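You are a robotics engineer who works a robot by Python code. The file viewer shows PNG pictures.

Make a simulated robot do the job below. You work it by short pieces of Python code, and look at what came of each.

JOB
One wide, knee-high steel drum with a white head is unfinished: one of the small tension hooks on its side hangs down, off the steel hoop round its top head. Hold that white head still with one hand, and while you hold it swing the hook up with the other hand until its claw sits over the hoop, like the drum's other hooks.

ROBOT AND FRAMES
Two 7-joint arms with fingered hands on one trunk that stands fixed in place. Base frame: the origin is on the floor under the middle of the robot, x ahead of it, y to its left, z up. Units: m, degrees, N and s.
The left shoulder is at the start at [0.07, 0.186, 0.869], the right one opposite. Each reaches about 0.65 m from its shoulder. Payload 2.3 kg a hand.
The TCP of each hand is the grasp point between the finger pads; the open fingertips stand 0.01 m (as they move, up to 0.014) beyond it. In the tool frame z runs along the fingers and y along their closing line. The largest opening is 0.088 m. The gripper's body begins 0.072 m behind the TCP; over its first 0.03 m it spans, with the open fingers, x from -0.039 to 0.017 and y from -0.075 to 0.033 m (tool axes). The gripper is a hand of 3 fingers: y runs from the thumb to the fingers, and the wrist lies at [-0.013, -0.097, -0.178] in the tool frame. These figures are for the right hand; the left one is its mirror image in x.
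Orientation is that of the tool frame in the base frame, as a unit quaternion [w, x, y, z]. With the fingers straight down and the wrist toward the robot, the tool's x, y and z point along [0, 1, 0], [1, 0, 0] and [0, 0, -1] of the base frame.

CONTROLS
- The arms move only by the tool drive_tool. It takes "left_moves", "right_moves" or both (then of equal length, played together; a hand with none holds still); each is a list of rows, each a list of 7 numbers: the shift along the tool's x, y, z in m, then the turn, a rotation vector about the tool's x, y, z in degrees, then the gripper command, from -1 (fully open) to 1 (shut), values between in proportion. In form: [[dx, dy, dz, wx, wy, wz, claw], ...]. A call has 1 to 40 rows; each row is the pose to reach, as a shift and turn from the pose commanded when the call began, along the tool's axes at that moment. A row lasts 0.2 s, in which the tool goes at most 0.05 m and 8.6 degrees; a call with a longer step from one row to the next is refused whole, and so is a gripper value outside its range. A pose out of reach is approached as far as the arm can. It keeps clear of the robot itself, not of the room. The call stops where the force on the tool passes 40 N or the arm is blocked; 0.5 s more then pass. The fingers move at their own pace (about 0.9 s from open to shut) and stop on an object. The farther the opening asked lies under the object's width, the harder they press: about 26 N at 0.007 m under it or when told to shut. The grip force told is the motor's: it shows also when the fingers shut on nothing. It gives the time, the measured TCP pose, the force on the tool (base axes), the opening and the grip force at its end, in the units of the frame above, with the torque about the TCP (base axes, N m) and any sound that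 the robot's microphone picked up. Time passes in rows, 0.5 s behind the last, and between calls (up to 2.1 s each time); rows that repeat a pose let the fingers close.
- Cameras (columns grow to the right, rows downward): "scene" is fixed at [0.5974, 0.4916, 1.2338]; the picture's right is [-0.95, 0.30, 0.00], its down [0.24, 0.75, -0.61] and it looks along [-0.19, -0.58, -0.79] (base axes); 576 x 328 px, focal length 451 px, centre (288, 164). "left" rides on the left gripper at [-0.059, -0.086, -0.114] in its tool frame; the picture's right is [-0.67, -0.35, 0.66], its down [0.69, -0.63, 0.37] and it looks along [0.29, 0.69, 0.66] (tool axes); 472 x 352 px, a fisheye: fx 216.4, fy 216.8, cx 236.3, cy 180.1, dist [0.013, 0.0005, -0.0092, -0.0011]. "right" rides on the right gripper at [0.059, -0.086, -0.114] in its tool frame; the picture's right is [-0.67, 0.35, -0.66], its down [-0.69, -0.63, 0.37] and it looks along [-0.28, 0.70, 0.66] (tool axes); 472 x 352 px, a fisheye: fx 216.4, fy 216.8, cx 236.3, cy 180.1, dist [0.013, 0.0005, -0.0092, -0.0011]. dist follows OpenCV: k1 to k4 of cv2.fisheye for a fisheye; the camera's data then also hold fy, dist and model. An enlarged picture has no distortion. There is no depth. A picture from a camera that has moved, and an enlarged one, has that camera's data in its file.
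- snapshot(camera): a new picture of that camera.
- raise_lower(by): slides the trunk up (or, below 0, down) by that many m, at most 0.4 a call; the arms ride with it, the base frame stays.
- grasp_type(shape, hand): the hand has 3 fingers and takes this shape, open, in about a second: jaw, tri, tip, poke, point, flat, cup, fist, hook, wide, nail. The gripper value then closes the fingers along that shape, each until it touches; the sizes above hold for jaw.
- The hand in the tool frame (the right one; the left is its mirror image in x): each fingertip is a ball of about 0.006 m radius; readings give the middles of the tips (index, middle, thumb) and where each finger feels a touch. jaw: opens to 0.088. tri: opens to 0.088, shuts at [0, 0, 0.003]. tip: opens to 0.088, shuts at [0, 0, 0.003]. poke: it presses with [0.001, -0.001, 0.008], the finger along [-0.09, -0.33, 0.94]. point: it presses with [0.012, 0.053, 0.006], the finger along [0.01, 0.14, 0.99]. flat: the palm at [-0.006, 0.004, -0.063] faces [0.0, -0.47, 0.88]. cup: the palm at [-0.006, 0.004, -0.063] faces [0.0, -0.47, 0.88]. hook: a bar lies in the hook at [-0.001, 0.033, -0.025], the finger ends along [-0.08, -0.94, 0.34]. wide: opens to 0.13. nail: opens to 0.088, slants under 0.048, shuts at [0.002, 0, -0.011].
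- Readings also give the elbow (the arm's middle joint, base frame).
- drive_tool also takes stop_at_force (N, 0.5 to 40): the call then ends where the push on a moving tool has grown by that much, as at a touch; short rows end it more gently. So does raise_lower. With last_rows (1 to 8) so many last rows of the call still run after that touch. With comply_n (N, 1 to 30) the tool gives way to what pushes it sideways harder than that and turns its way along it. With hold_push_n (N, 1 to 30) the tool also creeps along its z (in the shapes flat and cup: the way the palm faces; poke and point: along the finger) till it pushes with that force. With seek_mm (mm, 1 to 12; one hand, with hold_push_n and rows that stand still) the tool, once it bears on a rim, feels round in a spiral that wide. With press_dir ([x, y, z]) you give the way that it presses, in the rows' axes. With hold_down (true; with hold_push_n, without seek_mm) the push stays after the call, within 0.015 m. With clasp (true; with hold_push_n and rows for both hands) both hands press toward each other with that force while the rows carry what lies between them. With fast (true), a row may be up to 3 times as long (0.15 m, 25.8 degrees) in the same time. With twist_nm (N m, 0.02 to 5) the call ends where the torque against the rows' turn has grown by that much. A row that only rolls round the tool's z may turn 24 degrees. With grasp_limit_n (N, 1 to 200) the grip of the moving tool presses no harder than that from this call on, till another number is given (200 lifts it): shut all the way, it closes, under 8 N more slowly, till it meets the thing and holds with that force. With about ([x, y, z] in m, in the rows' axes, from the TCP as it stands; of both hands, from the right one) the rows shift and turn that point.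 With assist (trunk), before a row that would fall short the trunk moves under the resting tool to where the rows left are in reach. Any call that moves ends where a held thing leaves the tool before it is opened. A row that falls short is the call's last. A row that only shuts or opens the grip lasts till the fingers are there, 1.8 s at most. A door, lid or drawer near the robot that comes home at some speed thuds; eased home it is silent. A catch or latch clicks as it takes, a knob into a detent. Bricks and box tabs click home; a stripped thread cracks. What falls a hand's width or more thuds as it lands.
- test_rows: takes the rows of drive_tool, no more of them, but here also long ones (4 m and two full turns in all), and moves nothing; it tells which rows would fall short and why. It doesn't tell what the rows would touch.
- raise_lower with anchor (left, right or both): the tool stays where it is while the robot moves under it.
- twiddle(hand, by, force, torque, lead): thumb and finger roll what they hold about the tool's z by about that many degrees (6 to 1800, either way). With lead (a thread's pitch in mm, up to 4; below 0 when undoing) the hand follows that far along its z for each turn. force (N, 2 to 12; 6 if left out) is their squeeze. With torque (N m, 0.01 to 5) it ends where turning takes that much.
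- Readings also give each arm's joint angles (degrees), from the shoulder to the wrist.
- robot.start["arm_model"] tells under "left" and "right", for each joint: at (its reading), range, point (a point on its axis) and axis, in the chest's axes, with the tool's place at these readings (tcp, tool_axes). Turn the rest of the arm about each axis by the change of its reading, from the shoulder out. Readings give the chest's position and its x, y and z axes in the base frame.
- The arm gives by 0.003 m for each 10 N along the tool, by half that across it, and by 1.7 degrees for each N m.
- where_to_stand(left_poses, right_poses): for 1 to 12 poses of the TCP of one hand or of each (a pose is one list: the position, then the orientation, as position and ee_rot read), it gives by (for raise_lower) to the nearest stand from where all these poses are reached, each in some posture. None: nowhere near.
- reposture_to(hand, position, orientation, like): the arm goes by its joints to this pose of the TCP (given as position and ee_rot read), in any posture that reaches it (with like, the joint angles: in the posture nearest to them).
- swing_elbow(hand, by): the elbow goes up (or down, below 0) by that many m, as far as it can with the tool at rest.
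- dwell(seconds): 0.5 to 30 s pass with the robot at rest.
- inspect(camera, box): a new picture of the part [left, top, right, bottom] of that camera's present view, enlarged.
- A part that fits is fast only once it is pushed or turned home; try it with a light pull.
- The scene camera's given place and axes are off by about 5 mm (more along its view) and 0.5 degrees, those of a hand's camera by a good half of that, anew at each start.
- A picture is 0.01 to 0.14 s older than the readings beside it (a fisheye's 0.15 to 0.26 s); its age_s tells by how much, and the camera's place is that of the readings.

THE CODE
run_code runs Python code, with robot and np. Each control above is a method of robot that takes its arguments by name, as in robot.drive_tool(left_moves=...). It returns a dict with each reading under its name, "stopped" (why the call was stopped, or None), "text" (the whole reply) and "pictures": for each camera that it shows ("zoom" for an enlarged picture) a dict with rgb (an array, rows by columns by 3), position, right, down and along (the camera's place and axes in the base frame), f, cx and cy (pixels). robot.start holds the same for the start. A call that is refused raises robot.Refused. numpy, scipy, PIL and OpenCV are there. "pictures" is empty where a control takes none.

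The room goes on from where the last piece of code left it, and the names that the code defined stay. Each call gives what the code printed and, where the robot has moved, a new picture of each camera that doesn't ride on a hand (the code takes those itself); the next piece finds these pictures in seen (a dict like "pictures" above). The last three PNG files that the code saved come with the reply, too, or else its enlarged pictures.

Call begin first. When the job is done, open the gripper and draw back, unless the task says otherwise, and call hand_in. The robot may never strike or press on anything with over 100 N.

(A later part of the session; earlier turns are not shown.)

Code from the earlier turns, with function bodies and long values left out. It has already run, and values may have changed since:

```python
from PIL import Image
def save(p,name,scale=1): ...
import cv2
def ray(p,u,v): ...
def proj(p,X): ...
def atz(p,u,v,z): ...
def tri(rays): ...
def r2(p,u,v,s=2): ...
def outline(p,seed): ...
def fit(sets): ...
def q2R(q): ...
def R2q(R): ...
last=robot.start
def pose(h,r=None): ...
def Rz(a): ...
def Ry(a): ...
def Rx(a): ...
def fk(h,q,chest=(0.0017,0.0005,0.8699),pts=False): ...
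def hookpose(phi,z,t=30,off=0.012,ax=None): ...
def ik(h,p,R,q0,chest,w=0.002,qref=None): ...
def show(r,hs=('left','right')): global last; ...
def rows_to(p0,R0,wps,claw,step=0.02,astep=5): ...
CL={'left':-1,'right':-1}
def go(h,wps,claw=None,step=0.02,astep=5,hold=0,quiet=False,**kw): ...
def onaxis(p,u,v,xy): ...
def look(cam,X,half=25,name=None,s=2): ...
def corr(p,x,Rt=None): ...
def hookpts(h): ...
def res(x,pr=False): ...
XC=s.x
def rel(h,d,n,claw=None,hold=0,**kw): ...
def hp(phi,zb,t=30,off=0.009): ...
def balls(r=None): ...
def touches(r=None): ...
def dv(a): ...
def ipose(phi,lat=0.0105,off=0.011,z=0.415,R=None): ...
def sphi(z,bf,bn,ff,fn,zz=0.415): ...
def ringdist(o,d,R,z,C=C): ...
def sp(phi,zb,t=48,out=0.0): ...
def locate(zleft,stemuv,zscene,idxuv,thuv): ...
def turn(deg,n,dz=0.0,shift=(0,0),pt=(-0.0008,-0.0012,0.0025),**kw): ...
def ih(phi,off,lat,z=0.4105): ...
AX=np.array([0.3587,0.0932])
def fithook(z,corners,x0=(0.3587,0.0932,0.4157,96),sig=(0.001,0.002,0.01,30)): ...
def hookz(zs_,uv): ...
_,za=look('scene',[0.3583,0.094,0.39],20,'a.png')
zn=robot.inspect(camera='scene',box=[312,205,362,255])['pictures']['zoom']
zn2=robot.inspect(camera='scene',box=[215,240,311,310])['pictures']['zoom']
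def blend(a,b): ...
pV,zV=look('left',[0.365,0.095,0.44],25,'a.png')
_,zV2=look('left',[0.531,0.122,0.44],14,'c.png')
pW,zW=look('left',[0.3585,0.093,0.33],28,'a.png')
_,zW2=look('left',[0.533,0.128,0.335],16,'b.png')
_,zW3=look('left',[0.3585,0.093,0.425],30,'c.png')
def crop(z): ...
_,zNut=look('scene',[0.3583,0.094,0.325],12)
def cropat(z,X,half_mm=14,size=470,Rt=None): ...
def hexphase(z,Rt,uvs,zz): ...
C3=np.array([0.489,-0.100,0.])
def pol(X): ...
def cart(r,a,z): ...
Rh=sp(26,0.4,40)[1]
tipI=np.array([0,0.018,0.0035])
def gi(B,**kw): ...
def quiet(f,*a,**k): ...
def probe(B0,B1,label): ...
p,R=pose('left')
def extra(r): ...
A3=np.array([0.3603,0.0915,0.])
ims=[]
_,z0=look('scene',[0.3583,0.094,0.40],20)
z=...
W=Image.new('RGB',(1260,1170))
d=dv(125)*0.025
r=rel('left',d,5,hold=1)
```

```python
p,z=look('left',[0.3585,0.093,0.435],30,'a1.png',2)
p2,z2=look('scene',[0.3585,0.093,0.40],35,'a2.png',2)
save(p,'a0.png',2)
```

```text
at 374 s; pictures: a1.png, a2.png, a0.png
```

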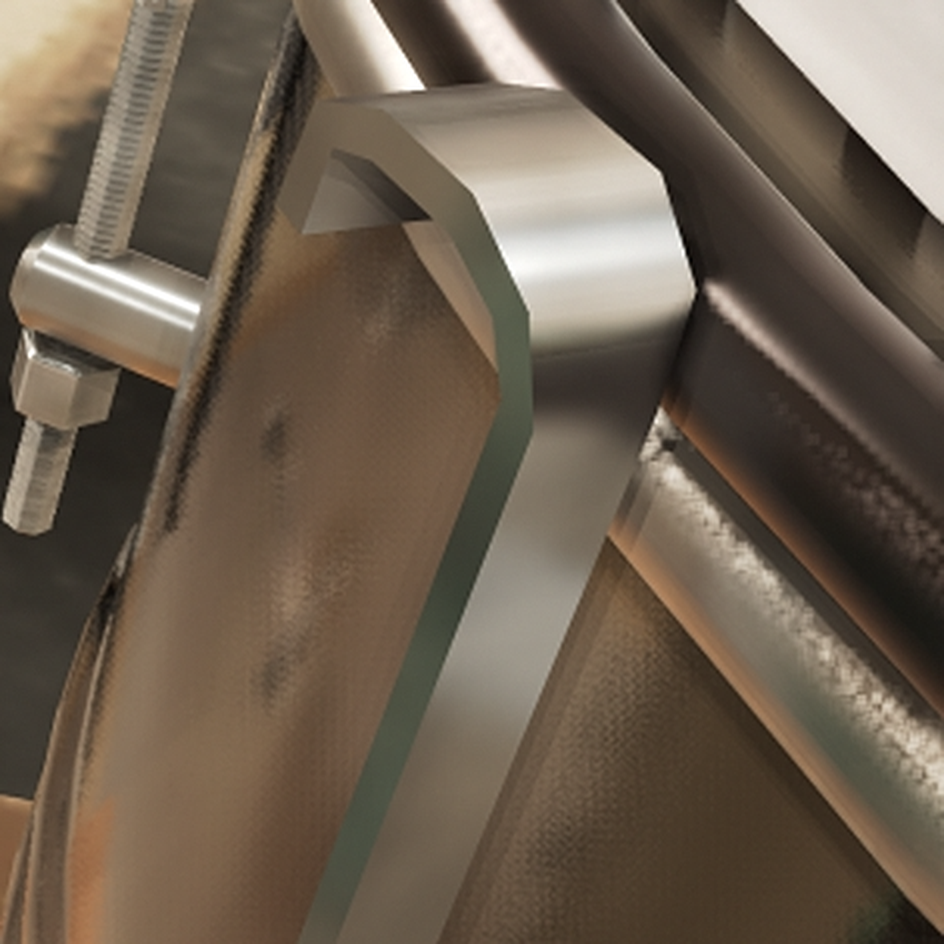

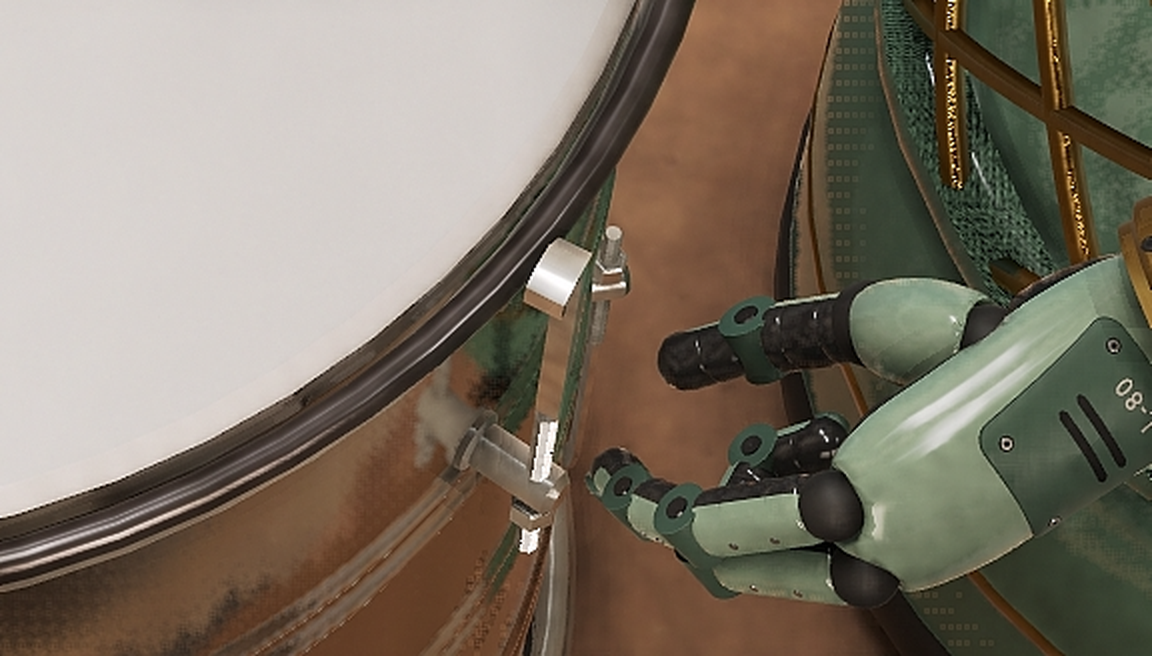

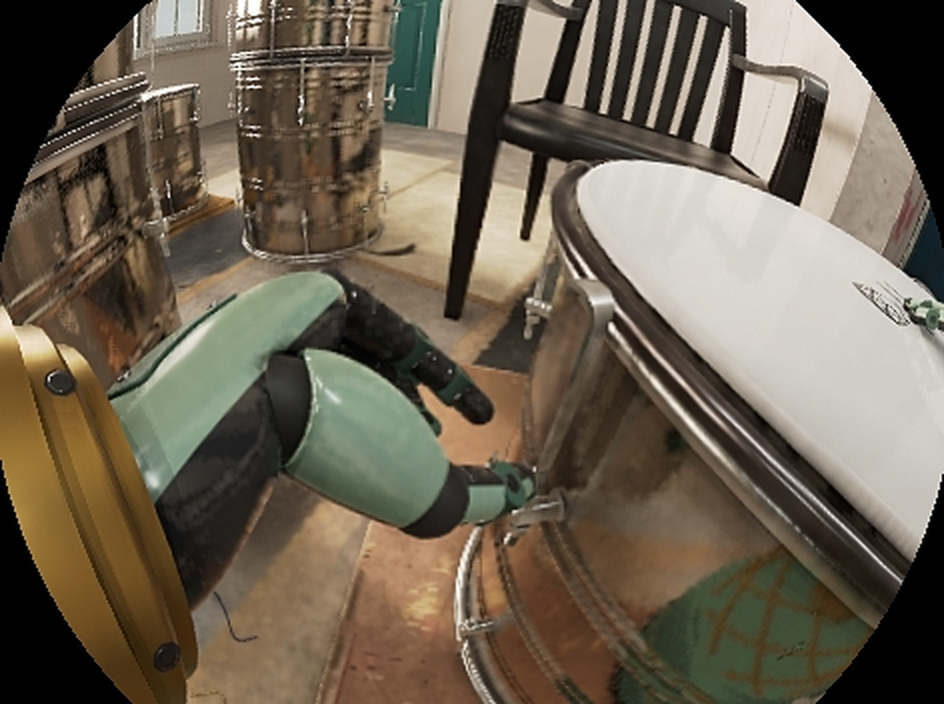

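```python
from PIL import Image
ims=[]
for box in ([240,245,288,300],[155,225,203,280],[325,140,373,195],[318,215,366,270]):
    z=robot.inspect(camera='scene',box=box)['pictures']['zoom']
    ims.append(z['rgb']); print(z['rgb'].shape)
Image.fromarray(np.concatenate(ims,1)).resize((sum(i.shape[1] for i in ims)*3//2,ims[0].shape[0]*3//2),Image.LANCZOS).save('b1.png')
p=robot.snapshot(camera='right')['pictures']['right']; save(p,'b2.png',2)
p,z=look('left',[0.3585,0.093,0.325],25,'b3.png',2)
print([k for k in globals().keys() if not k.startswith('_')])
```

```text
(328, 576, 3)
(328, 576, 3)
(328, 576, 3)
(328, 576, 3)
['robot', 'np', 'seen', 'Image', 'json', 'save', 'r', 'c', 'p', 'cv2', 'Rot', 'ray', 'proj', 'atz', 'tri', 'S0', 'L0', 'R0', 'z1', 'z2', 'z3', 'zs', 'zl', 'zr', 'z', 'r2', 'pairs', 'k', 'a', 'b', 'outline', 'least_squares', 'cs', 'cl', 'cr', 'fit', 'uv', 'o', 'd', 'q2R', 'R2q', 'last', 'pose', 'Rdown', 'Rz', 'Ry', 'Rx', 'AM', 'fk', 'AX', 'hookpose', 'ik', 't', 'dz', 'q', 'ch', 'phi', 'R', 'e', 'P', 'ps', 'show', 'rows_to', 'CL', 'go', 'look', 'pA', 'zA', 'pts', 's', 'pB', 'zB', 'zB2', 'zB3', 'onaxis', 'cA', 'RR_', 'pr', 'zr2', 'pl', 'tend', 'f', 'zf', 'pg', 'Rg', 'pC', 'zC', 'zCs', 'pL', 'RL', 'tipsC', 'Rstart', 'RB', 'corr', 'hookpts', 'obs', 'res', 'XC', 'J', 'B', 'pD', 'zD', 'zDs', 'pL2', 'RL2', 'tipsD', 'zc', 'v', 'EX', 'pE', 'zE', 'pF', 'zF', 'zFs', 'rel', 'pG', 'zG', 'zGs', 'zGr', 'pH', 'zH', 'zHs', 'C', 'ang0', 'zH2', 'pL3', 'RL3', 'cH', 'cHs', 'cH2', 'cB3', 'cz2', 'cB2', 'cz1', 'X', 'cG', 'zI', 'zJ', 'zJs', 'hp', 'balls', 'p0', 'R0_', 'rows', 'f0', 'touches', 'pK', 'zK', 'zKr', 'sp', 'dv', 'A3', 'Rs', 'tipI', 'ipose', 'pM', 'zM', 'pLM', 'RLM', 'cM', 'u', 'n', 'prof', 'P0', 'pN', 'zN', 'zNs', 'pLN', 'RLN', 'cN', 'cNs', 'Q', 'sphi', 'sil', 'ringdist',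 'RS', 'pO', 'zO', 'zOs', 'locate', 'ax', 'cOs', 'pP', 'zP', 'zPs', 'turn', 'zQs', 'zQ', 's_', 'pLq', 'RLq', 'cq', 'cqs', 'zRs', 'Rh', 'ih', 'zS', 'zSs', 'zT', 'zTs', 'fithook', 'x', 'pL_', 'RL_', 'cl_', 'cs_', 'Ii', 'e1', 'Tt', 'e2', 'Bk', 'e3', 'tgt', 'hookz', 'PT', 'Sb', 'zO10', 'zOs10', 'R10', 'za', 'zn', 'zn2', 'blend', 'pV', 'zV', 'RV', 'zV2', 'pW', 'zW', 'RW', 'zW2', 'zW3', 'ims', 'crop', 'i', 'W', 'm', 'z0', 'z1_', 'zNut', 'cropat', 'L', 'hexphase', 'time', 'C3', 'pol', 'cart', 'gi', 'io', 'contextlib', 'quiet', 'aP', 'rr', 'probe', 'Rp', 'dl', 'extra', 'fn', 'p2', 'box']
at 374 s; pictures: b2.png, b3.png
```

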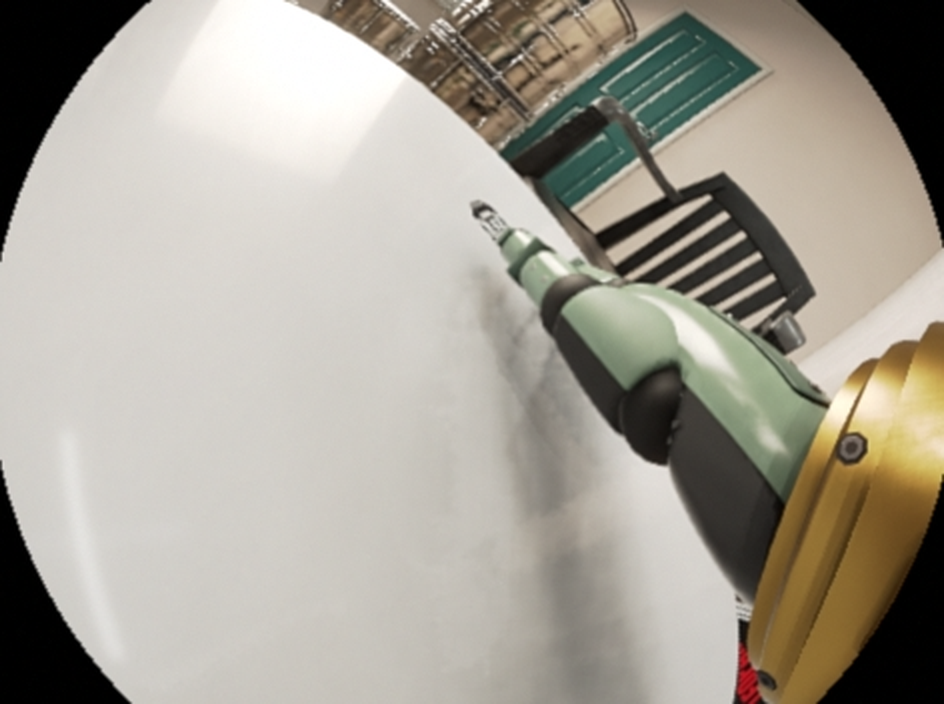

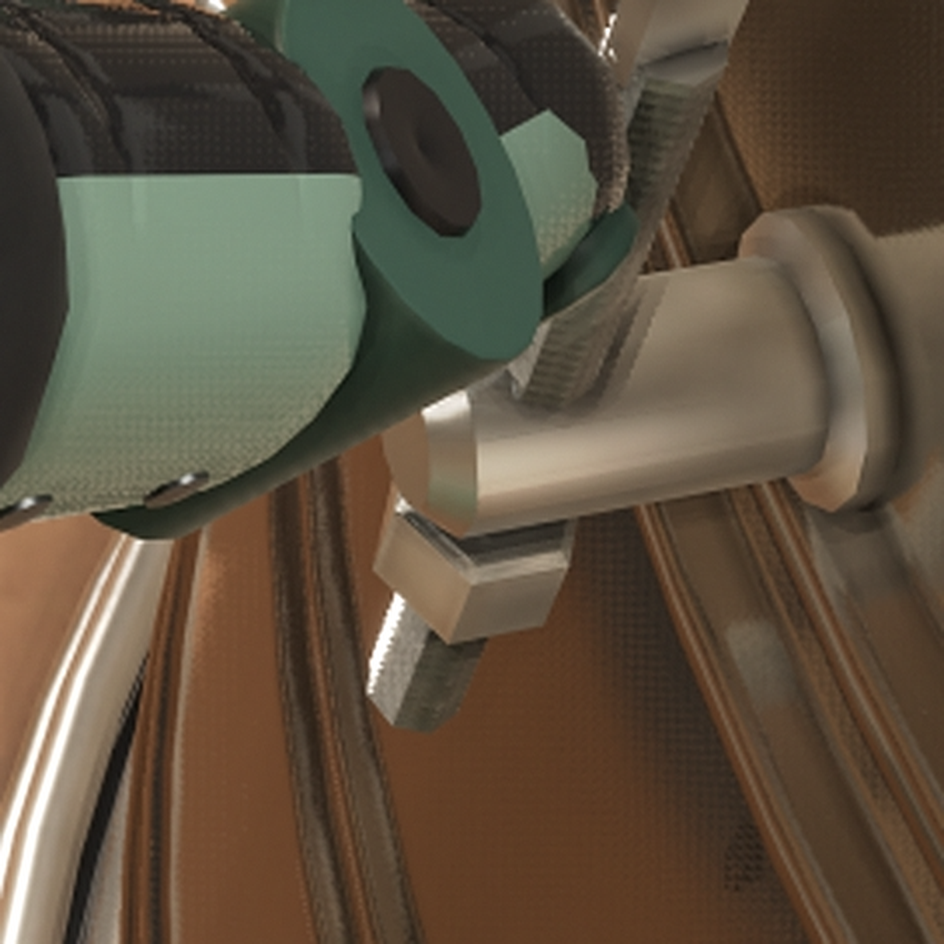

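```python
import os; print(os.getcwd(), os.listdir('.')[-10:])
im=np.concatenate([i[:,130:446] for i in ims],1)
save({'rgb':im},'b1.png',1)
```

```text
/workdir/runs/start0 ['.shown', 'a0.png', 'b2.png', 'printed.txt', 'left.png', 'pics', 'b3.png', 'b1.png', 'b.png', 'right.png']
at 374 s; pictures: b1.png
```

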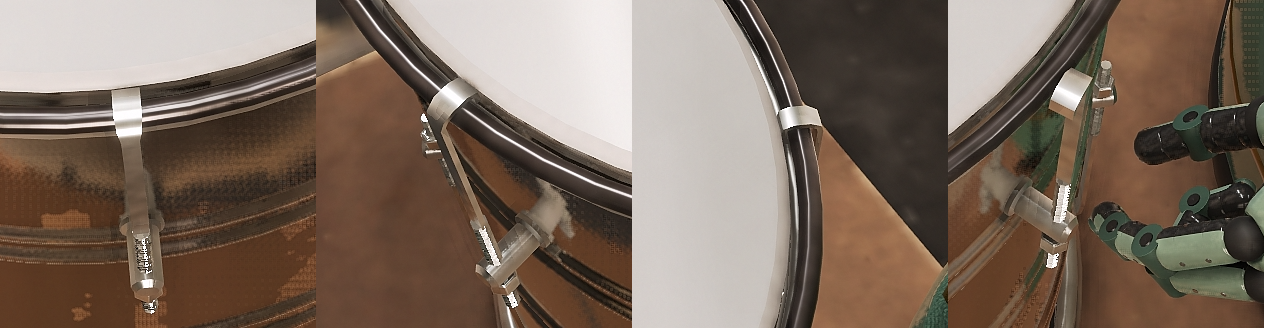

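```python
def sheet(zs,name,cols=3,s=1):
    H=max(z['rgb'].shape[0] for z in zs); W=max(z['rgb'].shape[1] for z in zs)
    rows=(len(zs)+cols-1)//cols
    im=np.zeros((rows*H,cols*W,3),np.uint8)
    for i,z in enumerate(zs):
        a=z['rgb']; im[(i//cols)*H:(i//cols)*H+a.shape[0],(i%cols)*W:(i%cols)*W+a.shape[1]]=a
    save({'rgb':im},name,s)
sheet([za,zn,zn2,zV,zV2,zW,zW2,zW3,zNut],'c1.png',3)
for n_ in 'za zn zn2 zV zV2 zW zW2 zW3 zNut'.split(): print(n_,np.round(globals()[n_]['position'],4),globals()[n_]['f'])
print(A3,AX,C3,tipI,Rh,XC)
```

```text
za [0.5974 0.4916 1.2338] 3694.8
zn [0.5974 0.4916 1.2338] 2955.8
zn2 [0.5974 0.4916 1.2338] 2111.3
zV [0.2389 0.1555 0.4524] 1211.0
zV2 [0.2389 0.1555 0.4524] 1760.8
zW [0.2382 0.1729 0.4163] 1576.6
zW2 [0.2382 0.1729 0.4163] 1760.8
zW3 [0.2382 0.1729 0.4163] 775.0
zNut [0.5974 0.4916 1.2338] 6158.0
[0.3603 0.0915 0.    ] [0.3587 0.0932] [ 0.489 -0.1    0.   ] [0.     0.018  0.0035] [[-0.3358  0.8988  0.2818]
 [ 0.6885  0.4384 -0.5777]
 [-0.6428  0.     -0.766 ]] [ 0.0015  0.0042  0.0031  0.002   0.0083  0.0058 -0.0014  0.0009  0.0009
 -0.0016  0.0023 -0.0033  0.3585  0.0925  0.4155  1.6403  0.0084  0.015
  0.0011]
at 374 s; pictures: c1.png
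```

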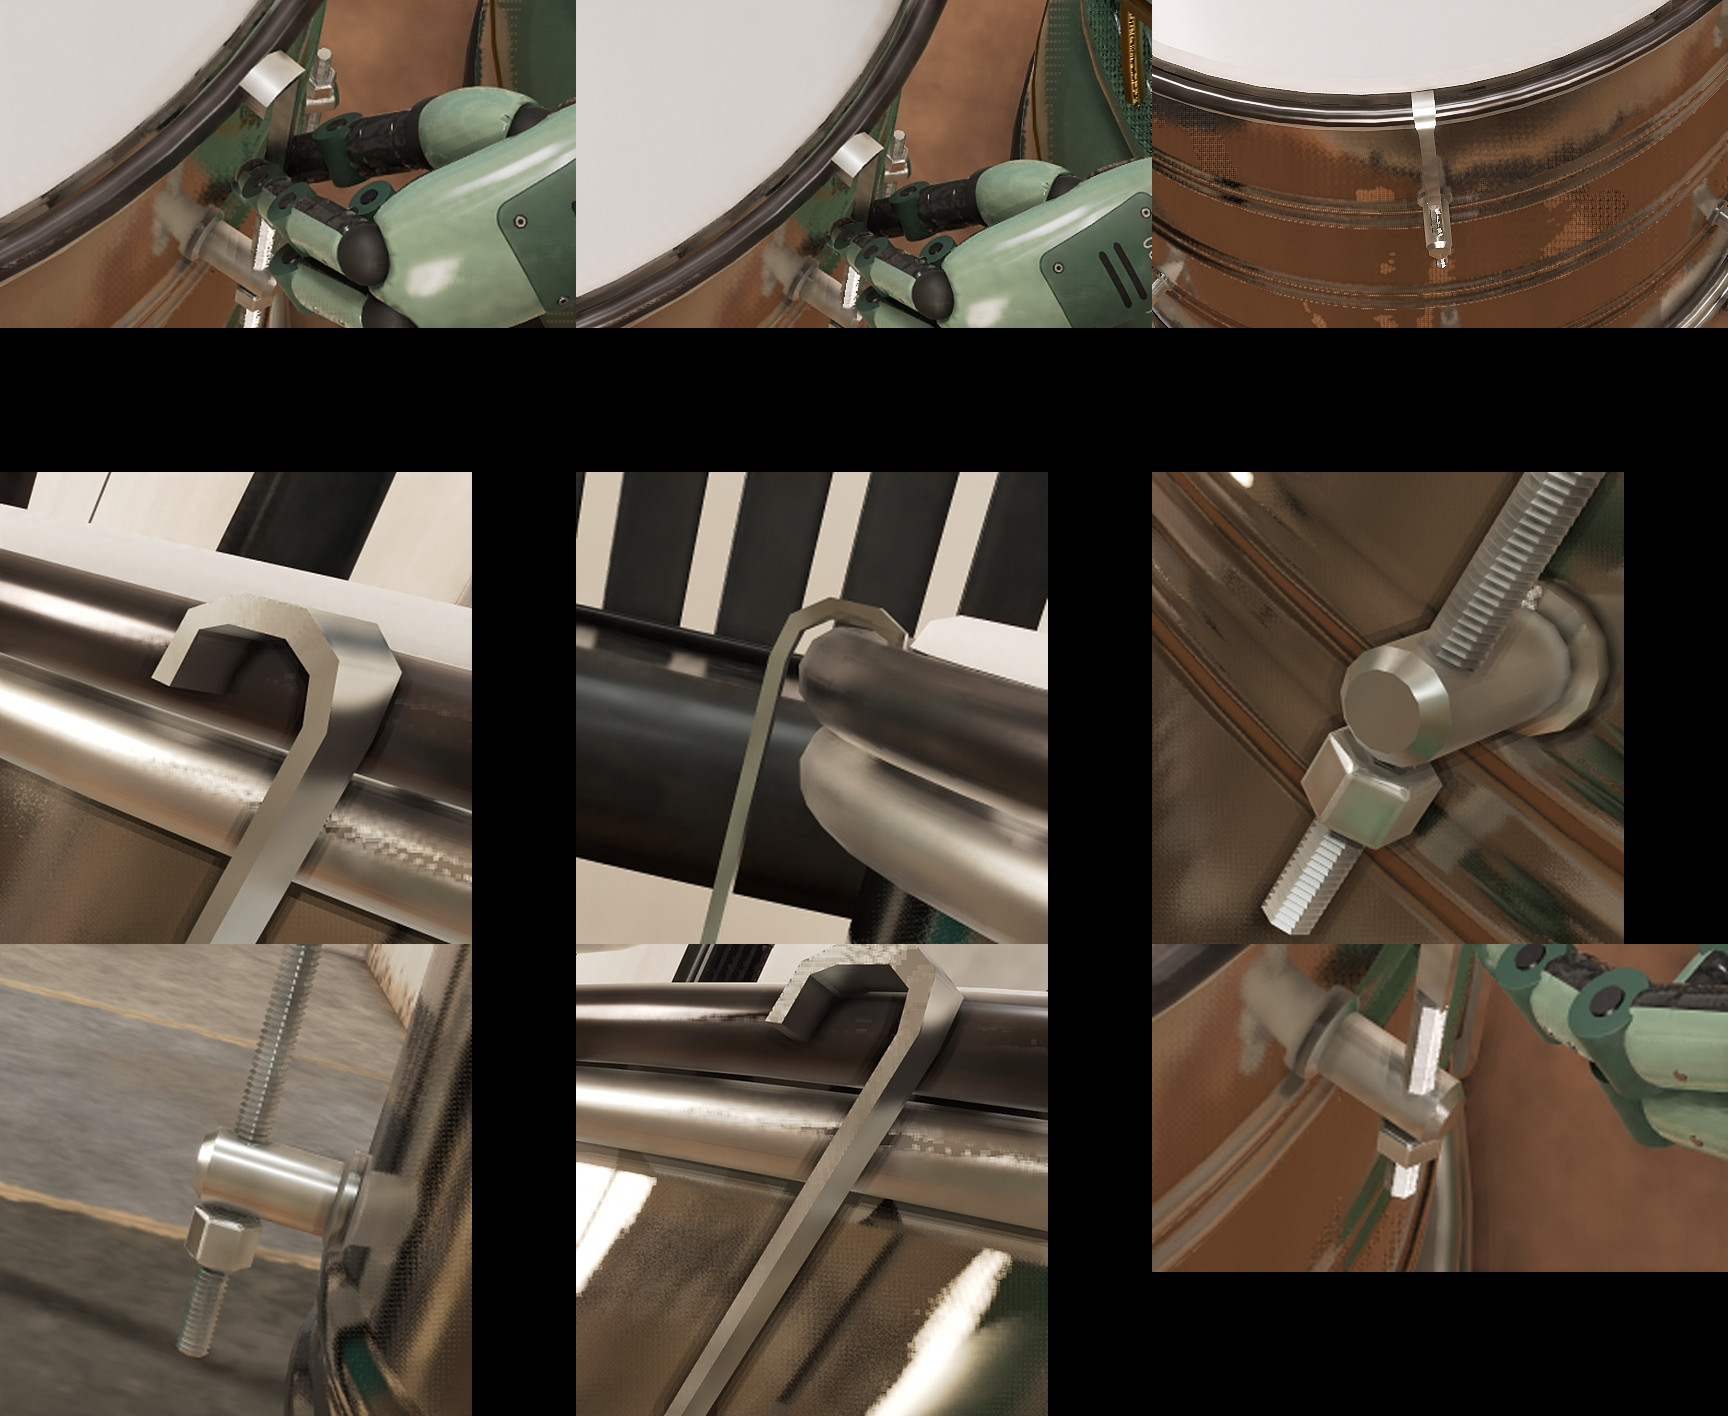

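```python
def rect(z,X,half=0.02,N=560,grid=True):
    o=np.array(z['position']); X=np.array(X,float); a=X-o; a/=np.linalg.norm(a)
    rt=np.cross(a,[0,0,1]); rt/=np.linalg.norm(rt); dn=np.cross(a,rt)
    g=np.linspace(-half,half,N); U,V=np.meshgrid(g,g)
    P=X+U[...,None]*rt+V[...,None]*dn-o
    w=P@np.array(z['along'])
    u=z['cx']+z['f']*(P@np.array(z['right']))/w; v=z['cy']+z.get('fy',z['f'])*(P@np.array(z['down']))/w
    im=cv2.remap(z['rgb'],u.astype(np.float32),v.astype(np.float32),cv2.INTER_CUBIC)
    if grid:
        for m in np.arange(-half,half+1e-9,0.005):
            k=int(round((m+half)/(2*half)*(N-1)))
            for m2 in np.arange(-half,half+1e-9,0.005):
                k2=int(round((m2+half)/(2*half)*(N-1)))
                cv2.circle(im,(k,k2),2,(0,255,0),-1)
    return {'rgb':im}
def centre_at(z,xy):
    H,W=z['rgb'].shape[:2]; return onaxis(z,W/2,H/2,xy)
HK=np.array([0.3585,0.093]); NB=cart(0.233,79,0)[:2]
pn,zn_=look('left',[0.3585,0.093,0.435],30)
L=[rect(zV,centre_at(zV,HK)),rect(zV2,centre_at(zV2,NB)),rect(zW3,centre_at(zW3,HK)+[0,0,0.012]),rect(zW,centre_at(zW,HK)),rect(zW2,centre_at(zW2,NB)),rect(zn_,centre_at(zn_,HK))]
sheet(L,'c2.png',3)
print(centre_at(zV,HK),centre_at(zV2,NB),centre_at(zW3,HK),centre_at(zW,HK),centre_at(zW2,NB),zn_['position'])
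```

```text
[0.3644 0.1088 0.4495] [0.5341 0.1407 0.4514] [0.3662 0.1083 0.4388] [0.3652 0.1056 0.3376] [0.5351 0.1516 0.3488] [0.2436 0.099  0.5072]
at 374 s; pictures: c2.png
```

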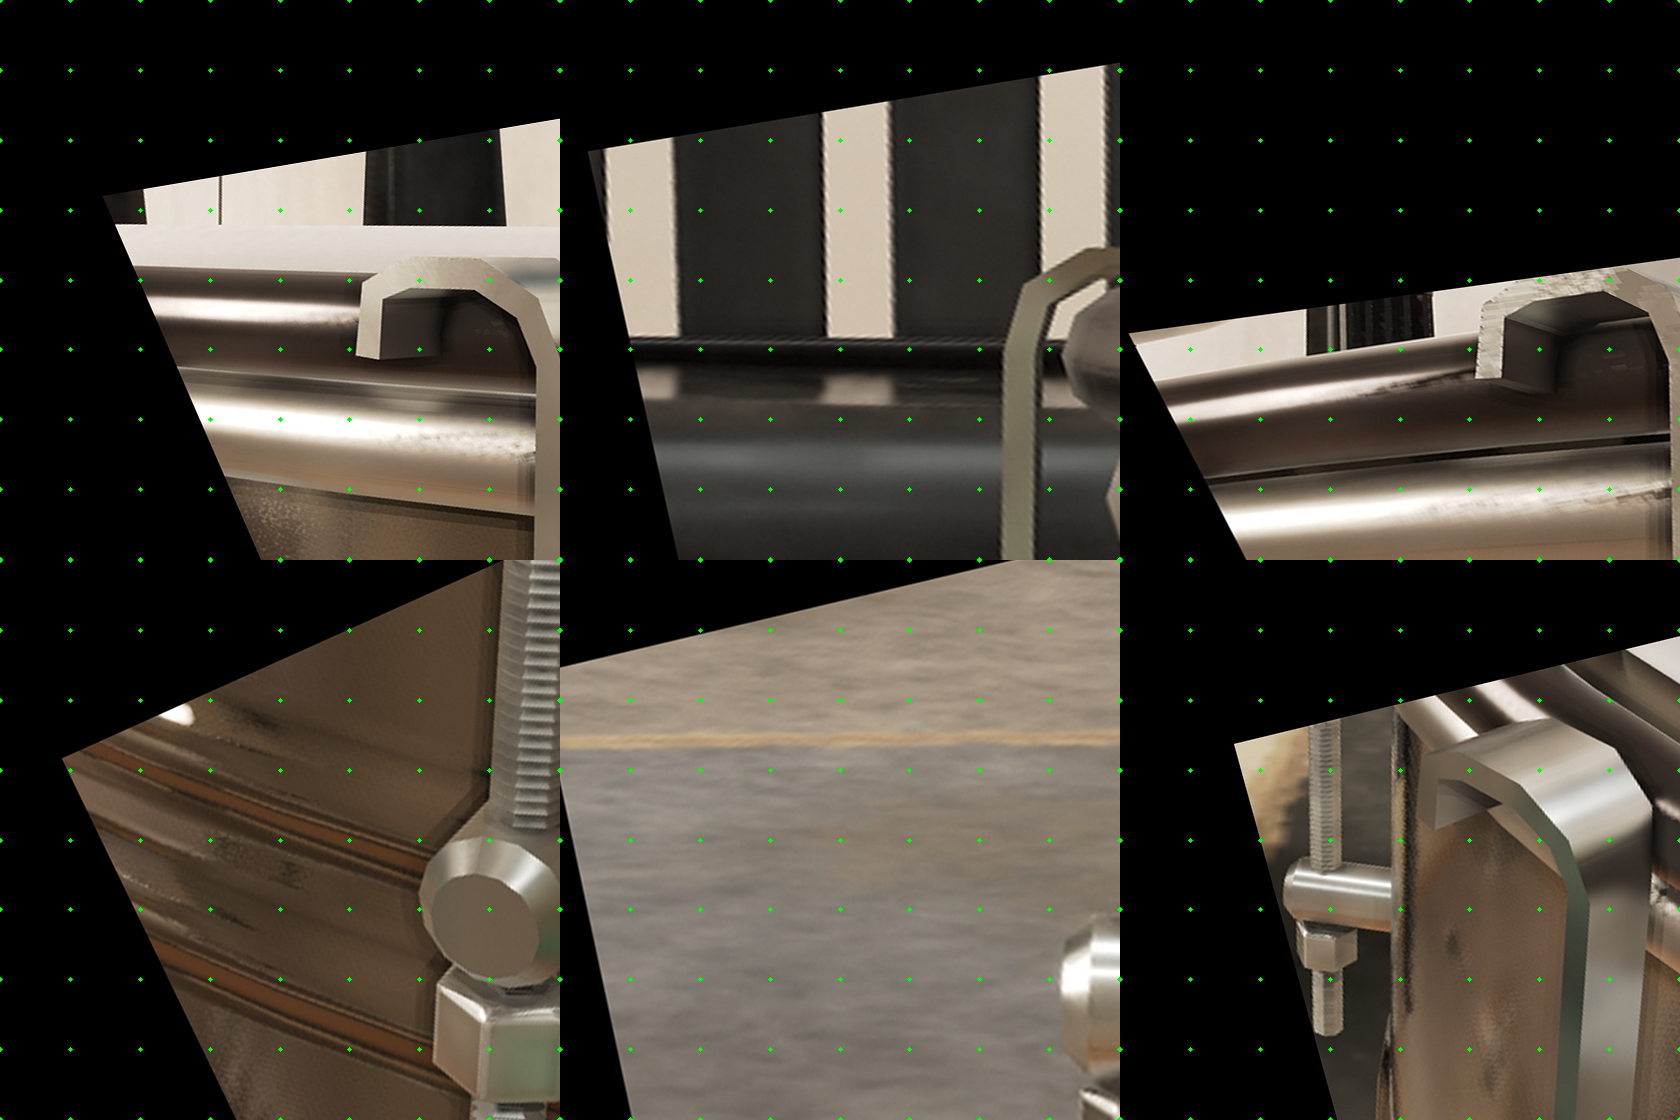

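```python
def centre_at(z,xy):
    H,W=z['rgb'].shape[:2]; return onaxis(z,W,H,xy)
L=[rect(zV,centre_at(zV,HK)),rect(zV2,centre_at(zV2,NB)),rect(zW3,centre_at(zW3,HK)+[0,0,0.012]),rect(zW,centre_at(zW,HK)),rect(zW2,centre_at(zW2,NB)),rect(zn_,centre_at(zn_,HK))]
sheet(L,'c2.png',3)
```

```text
at 374 s; pictures: c2.png
```

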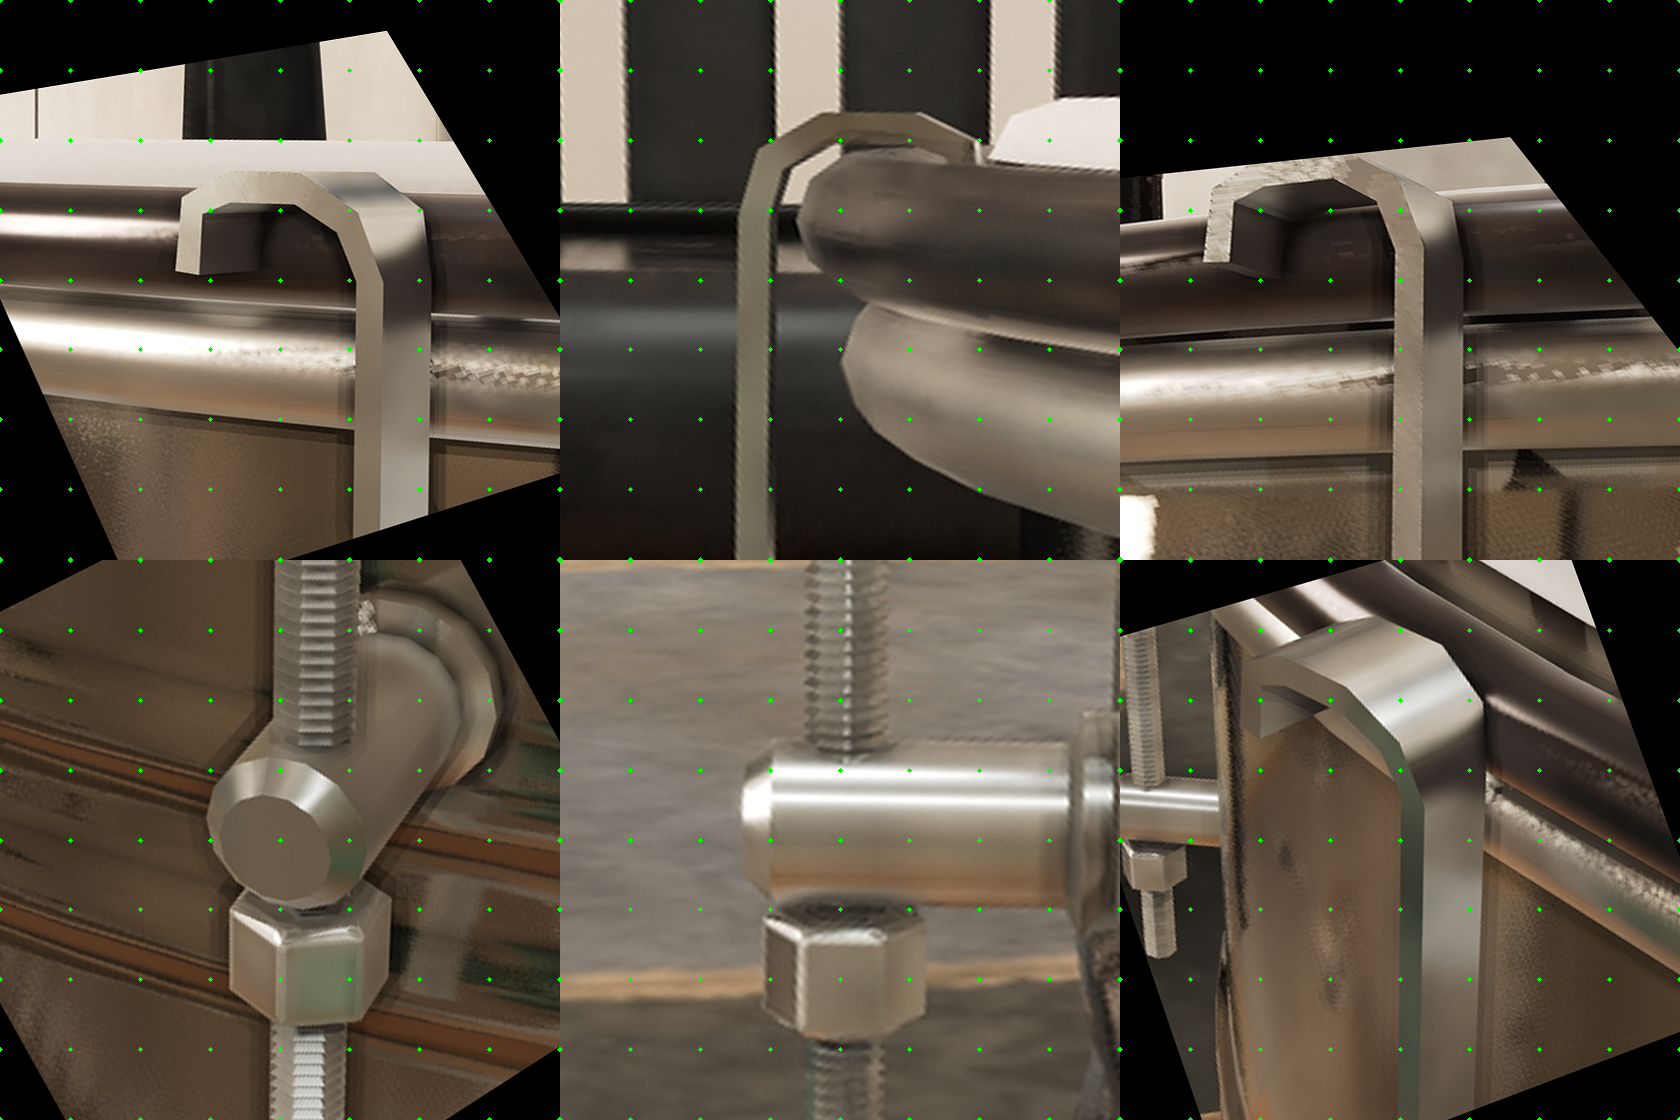

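```python
pp,RR=sp(34,0.3205,60,0.028)
p0,R0=pose('left')
rows=rows_to(p0,R0,[(pp,RR)],CL['left'],0.012,4)
t=robot.test_rows(left_moves=rows); print(t['text'])
pp2,RR2=sp(34,0.3205,70,0.0)
rows=rows_to(p0,R0,[(pp2,RR2)],CL['left'],0.012,4)
t=robot.test_rows(left_moves=rows); print(t['text'])
print(last['text'])
```

```text
every row is in reach
left fingertips at the last pose, as now bent (base frame): [[0.357, 0.124, 0.321], [0.319, 0.147, 0.337], [0.329, 0.106, 0.322]]
every row is in reach
left fingertips at the last pose, as now bent (base frame): [[0.373, 0.101, 0.321], [0.333, 0.126, 0.329], [0.345, 0.083, 0.322]]
t: 374.3
left_position: [0.3442, 0.1136, 0.3904]
left_ee_rot: [0.396, 0.38, 0.815, -0.185]
left_force: [0.2, -0.4, 1.0]
left_wrist_torque: [0.03, 0.0, -0.03]
left_width: 0.0215
left_gripper_force: 0.0
left_shape: tip
left_fingertips: [[-0.0004, 0.0156, 0.0034], [0.0064, -0.0023, -0.0405], [0.0001, -0.0166, 0.0022]]
left_joint angles: [69.3, 19.8, 22.2, 111.2, -19.4, 92.3, 34.3]
left_elbow: [0.2681, 0.2541, 0.6572]
right_position: [0.4314, -0.1685, 0.4095]
right_ee_rot: [0.058, 0.42, 0.897, 0.124]
right_force: [0.0, -0.3, 11.2]
right_still pressing with: 12
right_wrist_torque: [0.54, -0.76, -0.02]
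right_width: 0.0
right_gripper_force: 0.0
right_shape: flat
right_fingertips: [[0.0105, 0.0809, -0.0206], [-0.0091, 0.0893, -0.0157], [0.0336, 0.0478, -0.0388]]
right_touch: [[0.0101, 0.0789, -0.0159], [-0.0092, 0.0877, -0.0132], -]
right_joint angles: [87.7, 46.2, 35.6, 91.6, -73.2, 19.7, -15.3]
right_elbow: [0.2374, -0.3406, 0.7314]
left joints allow a turn about the tool's z of: [270.0, -260.0]
trunk travel left (down, up): [-0.313, 0.527]
chest position: [-0.0011, 0.0002, 0.7558]
chest axes: [[1.0, 0.0, 0.0008], [0.0, 1.0, 0.0002], [-0.0008, -0.0002, 1.0]]
at 374 s; pictures: scene
```

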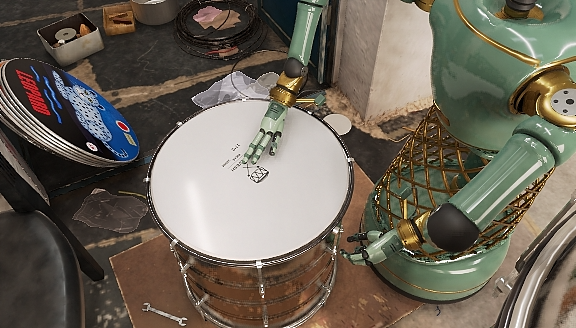

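```python
r=go('left',[(pp,RR)],step=0.012,astep=4,hold=2,stop_at_force=6); extra(r)
NUT=np.array([0.3585,0.093,0.3205])
pN0,zN0=look('left',NUT,30)
_,zN0s=look('scene',NUT,16)
sheet([rect(zN0,NUT,0.025),rect(zN0s,NUT,0.025)],'c1.png',2); save(pN0,'a0.png',2)
```

```text
t 378.0 stopped None
left p [0.3414, 0.1155, 0.3238] q [0.44, 0.407, 0.766, -0.234] F [0.4, -0.4, 0.3] T [0.01, 0.04, -0.03] w 0.0215 g 0.1 elb [0.2314, 0.2414, 0.5998] j [ 51.  16.  20.  79. -33.  84.  50.]
right_touch [[0.0098, 0.0793, -0.0164], [-0.0082, 0.0885, -0.0137], None]
at 378 s; pictures: scene, c1.png, a0.png
```

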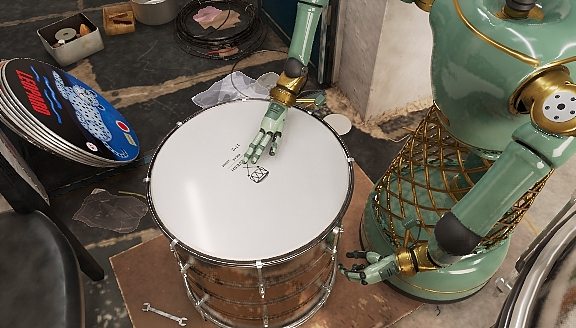

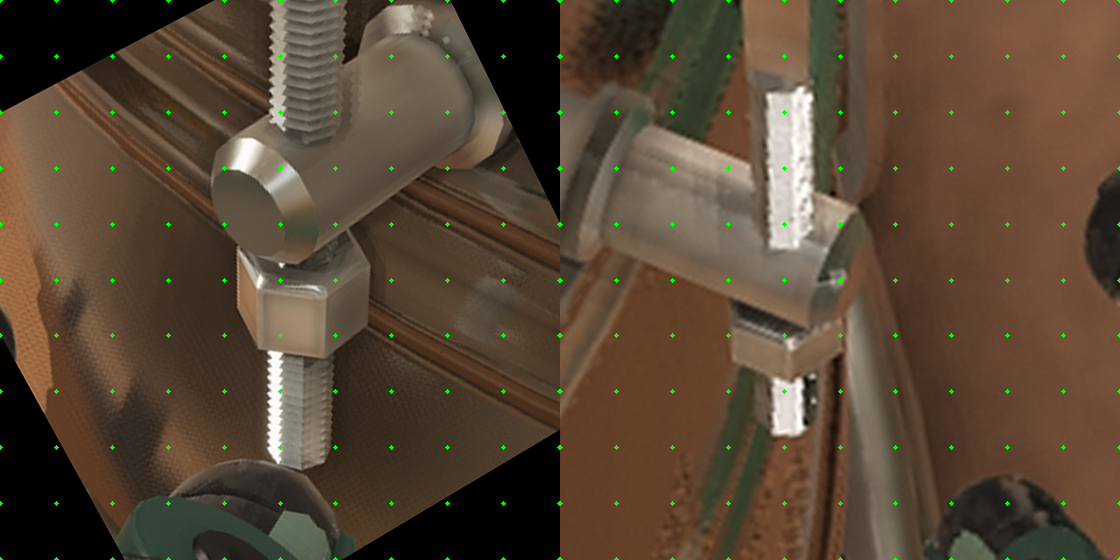

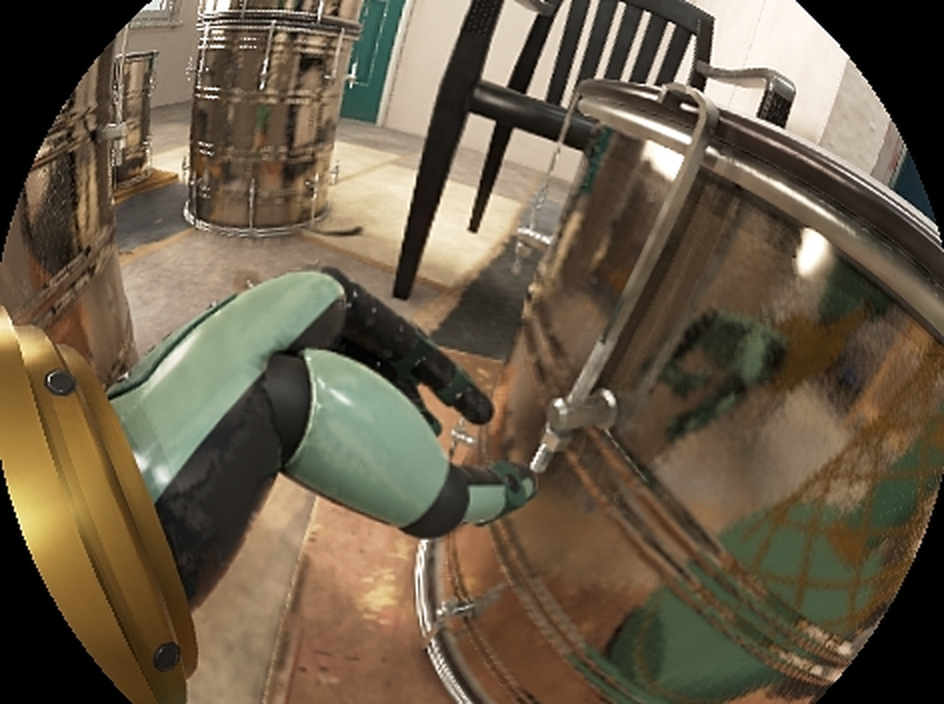

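```python
pL,RL=pose('left')
def unrect(z,X,u,v,half=0.025,N=560):
    o=np.array(z['position']); X=np.array(X,float); a=X-o; a/=np.linalg.norm(a)
    rt=np.cross(a,[0,0,1]); rt/=np.linalg.norm(rt); dn=np.cross(a,rt)
    P=X+(u/(N-1)*2-1)*half*rt+(v/(N-1)*2-1)*half*dn
    uu,vv=proj(z,P); return uu*2,vv*2
c=corr(zN0,XC[:6],RL)
print('nut left',onaxis(c,*unrect(zN0,NUT,302,298),HK))
print('nut scene',hookz(zN0s,unrect(zN0s,NUT,228,335)))
pp,RR=sp(34,0.3195,60,0.001)
r=go('left',[(pp,RR)],step=0.004,astep=4,hold=2,stop_at_force=4); extra(r); print(balls())
pN1,zN1=look('left',NUT,35)
_,zN1s=look('scene',NUT,18)
sheet([rect(zN1,NUT,0.025),rect(zN1s,NUT,0.025)],'c1.png',2)
```

```text
nut left [0.3586 0.0932 0.3183]
nut scene [0.3592 0.0931 0.3171]
t 379.9 stopped None
left p [0.3602, 0.0971, 0.3211] q [0.442, 0.405, 0.765, -0.235] F [0.9, 0.5, 0.4] T [0.0, 0.01, -0.01] w 0.0215 g 0.1 elb [0.2337, 0.2273, 0.5995] j [ 52.  13.  22.  75. -30.  80.  50.]
right_touch [[0.0099, 0.0787, -0.0166], [-0.0092, 0.0882, -0.0136], None]
(array([0.3749, 0.1033, 0.3197]), array([0.3475, 0.0862, 0.3199]))
at 380 s; pictures: scene, c1.png
```

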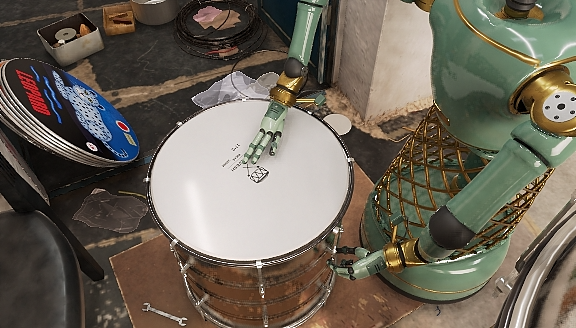

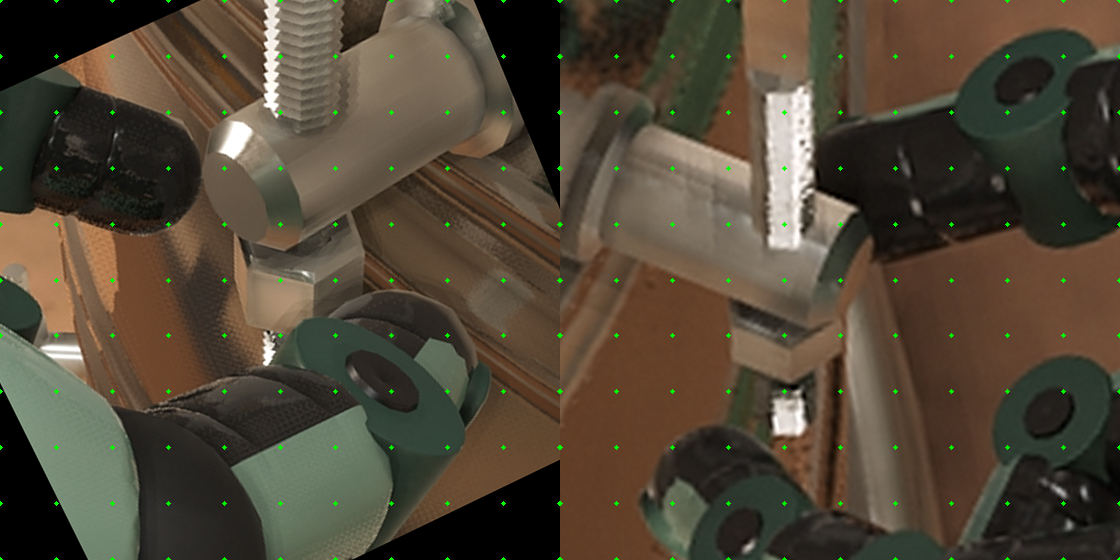

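```python
r=rel('left',[-0.0008,-0.0018,-0.002],2,hold=1)
r=rel('left',[0,0,0],1,claw=1,hold=4,grasp_limit_n=10); extra(r); print(balls(),touches())
pN2,zN2=look('left',NUT,35)
_,zN2s=look('scene',NUT,18)
sheet([rect(zN2,NUT,0.025),rect(zN2s,NUT,0.025)],'c1.png',2)
```

```text
t 380.8 stopped None
left p [0.3594, 0.0942, 0.3181] q [0.441, 0.405, 0.765, -0.236] F [0.0, -1.2, 0.5] T [-0.02, 0.0, 0.02] w 0.0215 g 0.0 elb [0.2282, 0.2262, 0.5993] j [ 51.  12.  22.  74. -30.  80.  50.]
right_touch [[0.0106, 0.08, -0.0159], [-0.0088, 0.0887, -0.0128], None]
[[-0.0004, 0.0156, 0.0034], [0.0064, -0.0023, -0.0405], [0.0001, -0.0166, 0.0022]] rightF [0.3, 0.5, 11.2]
t 382.8 stopped None
left p [0.3589, 0.0944, 0.3178] q [0.441, 0.405, 0.765, -0.236] F [-0.6, -0.3, -0.2] T [0.02, 0.0, 0.0] w 0.0064 g 9.6 elb [0.2314, 0.2255, 0.5958] j [ 51.  12.  22.  74. -30.  80.  50.]
left_touch [[-0.0011, 0.0052, 0.003], None, [0.0, -0.0056, 0.0024]]
right_touch [[0.0097, 0.0793, -0.0161], [-0.009, 0.0894, -0.0128], None]
[[-0.0012, 0.0098, 0.0028], [0.006, -0.0036, -0.047], [0.0, -0.0091, 0.0013]] rightF [0.2, -0.3, 11.5]
(array([0.3687, 0.0974, 0.3174]), array([0.352 , 0.0884, 0.3172])) [array([0.365 , 0.0947, 0.3172]), None, array([0.3554, 0.0895, 0.3166])]
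at 383 s; pictures: scene, c1.png
```

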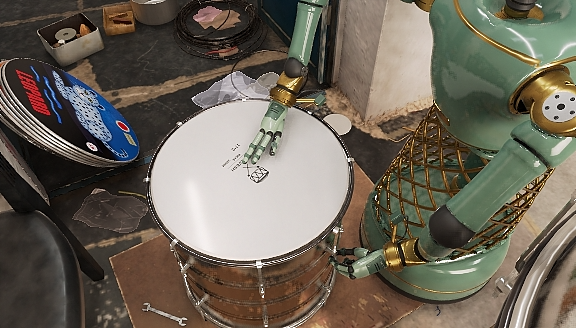

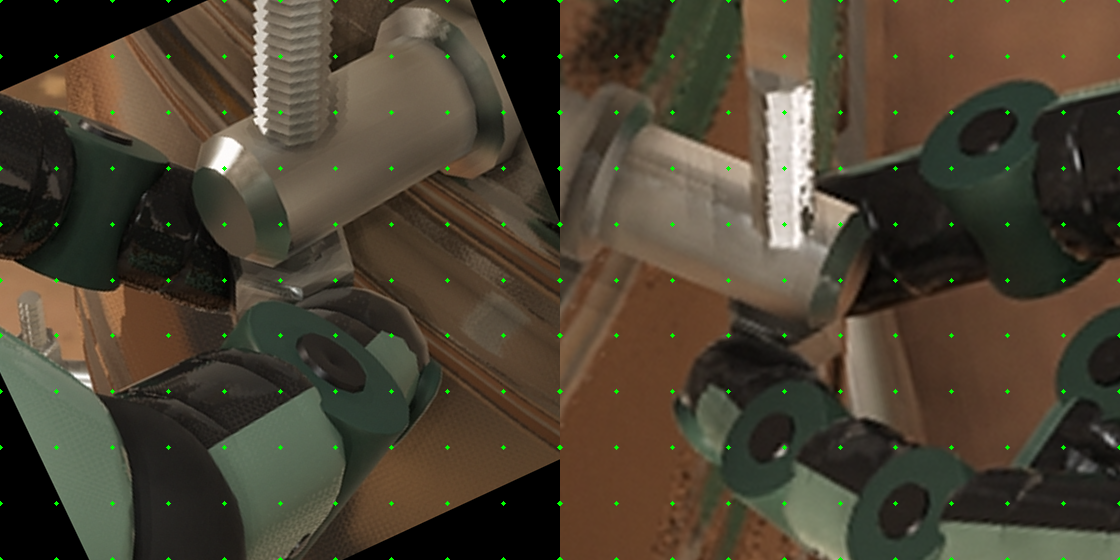

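```python
for k in range(2):
    r=turn(-10,4,pt=(-0.0005,0,0.0027),stop_at_force=8); extra(r); print(touches())
pN3,zN3=look('left',NUT,35)
_,zN3s=look('scene',NUT,18)
sheet([rect(zN3,NUT,0.025),rect(zN3s,NUT,0.025)],'c1.png',2)
```

```text
t 384.7 stopped None
left p [0.3599, 0.0943, 0.3184] q [0.421, 0.47, 0.726, -0.273] F [-1.5, -0.9, 2.6] T [-0.04, 0.01, -0.03] w 0.0059 g 9.9 elb [0.234, 0.2313, 0.5998] j [ 53.  13.  16.  70. -39.  76.  56.]
left_touch [[-0.001, 0.0052, 0.003], None, [0.0002, -0.0047, 0.0031]]
right_touch [[0.0104, 0.0796, -0.0169], [-0.0097, 0.0889, -0.0139], None]
[[-0.0012, 0.0098, 0.0028], [0.0064, -0.0021, -0.0486], [0.0, -0.0091, 0.0013]] c [0.361  0.0919 0.3175] rightF [-0.2, 0.6, 10.9]
[array([0.3659, 0.0936, 0.3178]), None, array([0.3567, 0.09  , 0.3167])]
t 386.2 stopped None
left p [0.3607, 0.0951, 0.3186] q [0.398, 0.532, 0.681, -0.308] F [-1.5, -1.2, 0.1] T [0.0, 0.02, 0.0] w 0.006 g 10.0 elb [0.2363, 0.234, 0.6077] j [ 54.  13.  10.  65. -49.  72.  62.]
left_touch [[-0.0009, 0.0051, 0.0028], None, [0.0001, -0.0048, 0.0014]]
right_touch [[0.0088, 0.0791, -0.0164], [-0.0087, 0.0883, -0.0138], None]
[[-0.0012, 0.0098, 0.0028], [0.0064, -0.0021, -0.0486], [0.0, -0.0091, 0.0013]] c [0.3613 0.0926 0.3177] rightF [0.4, -0.2, 12.8]
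[array([0.3664, 0.0936, 0.318 ]), None, array([0.3563, 0.0928, 0.3178])]
at 386 s; pictures: scene, c1.png
```

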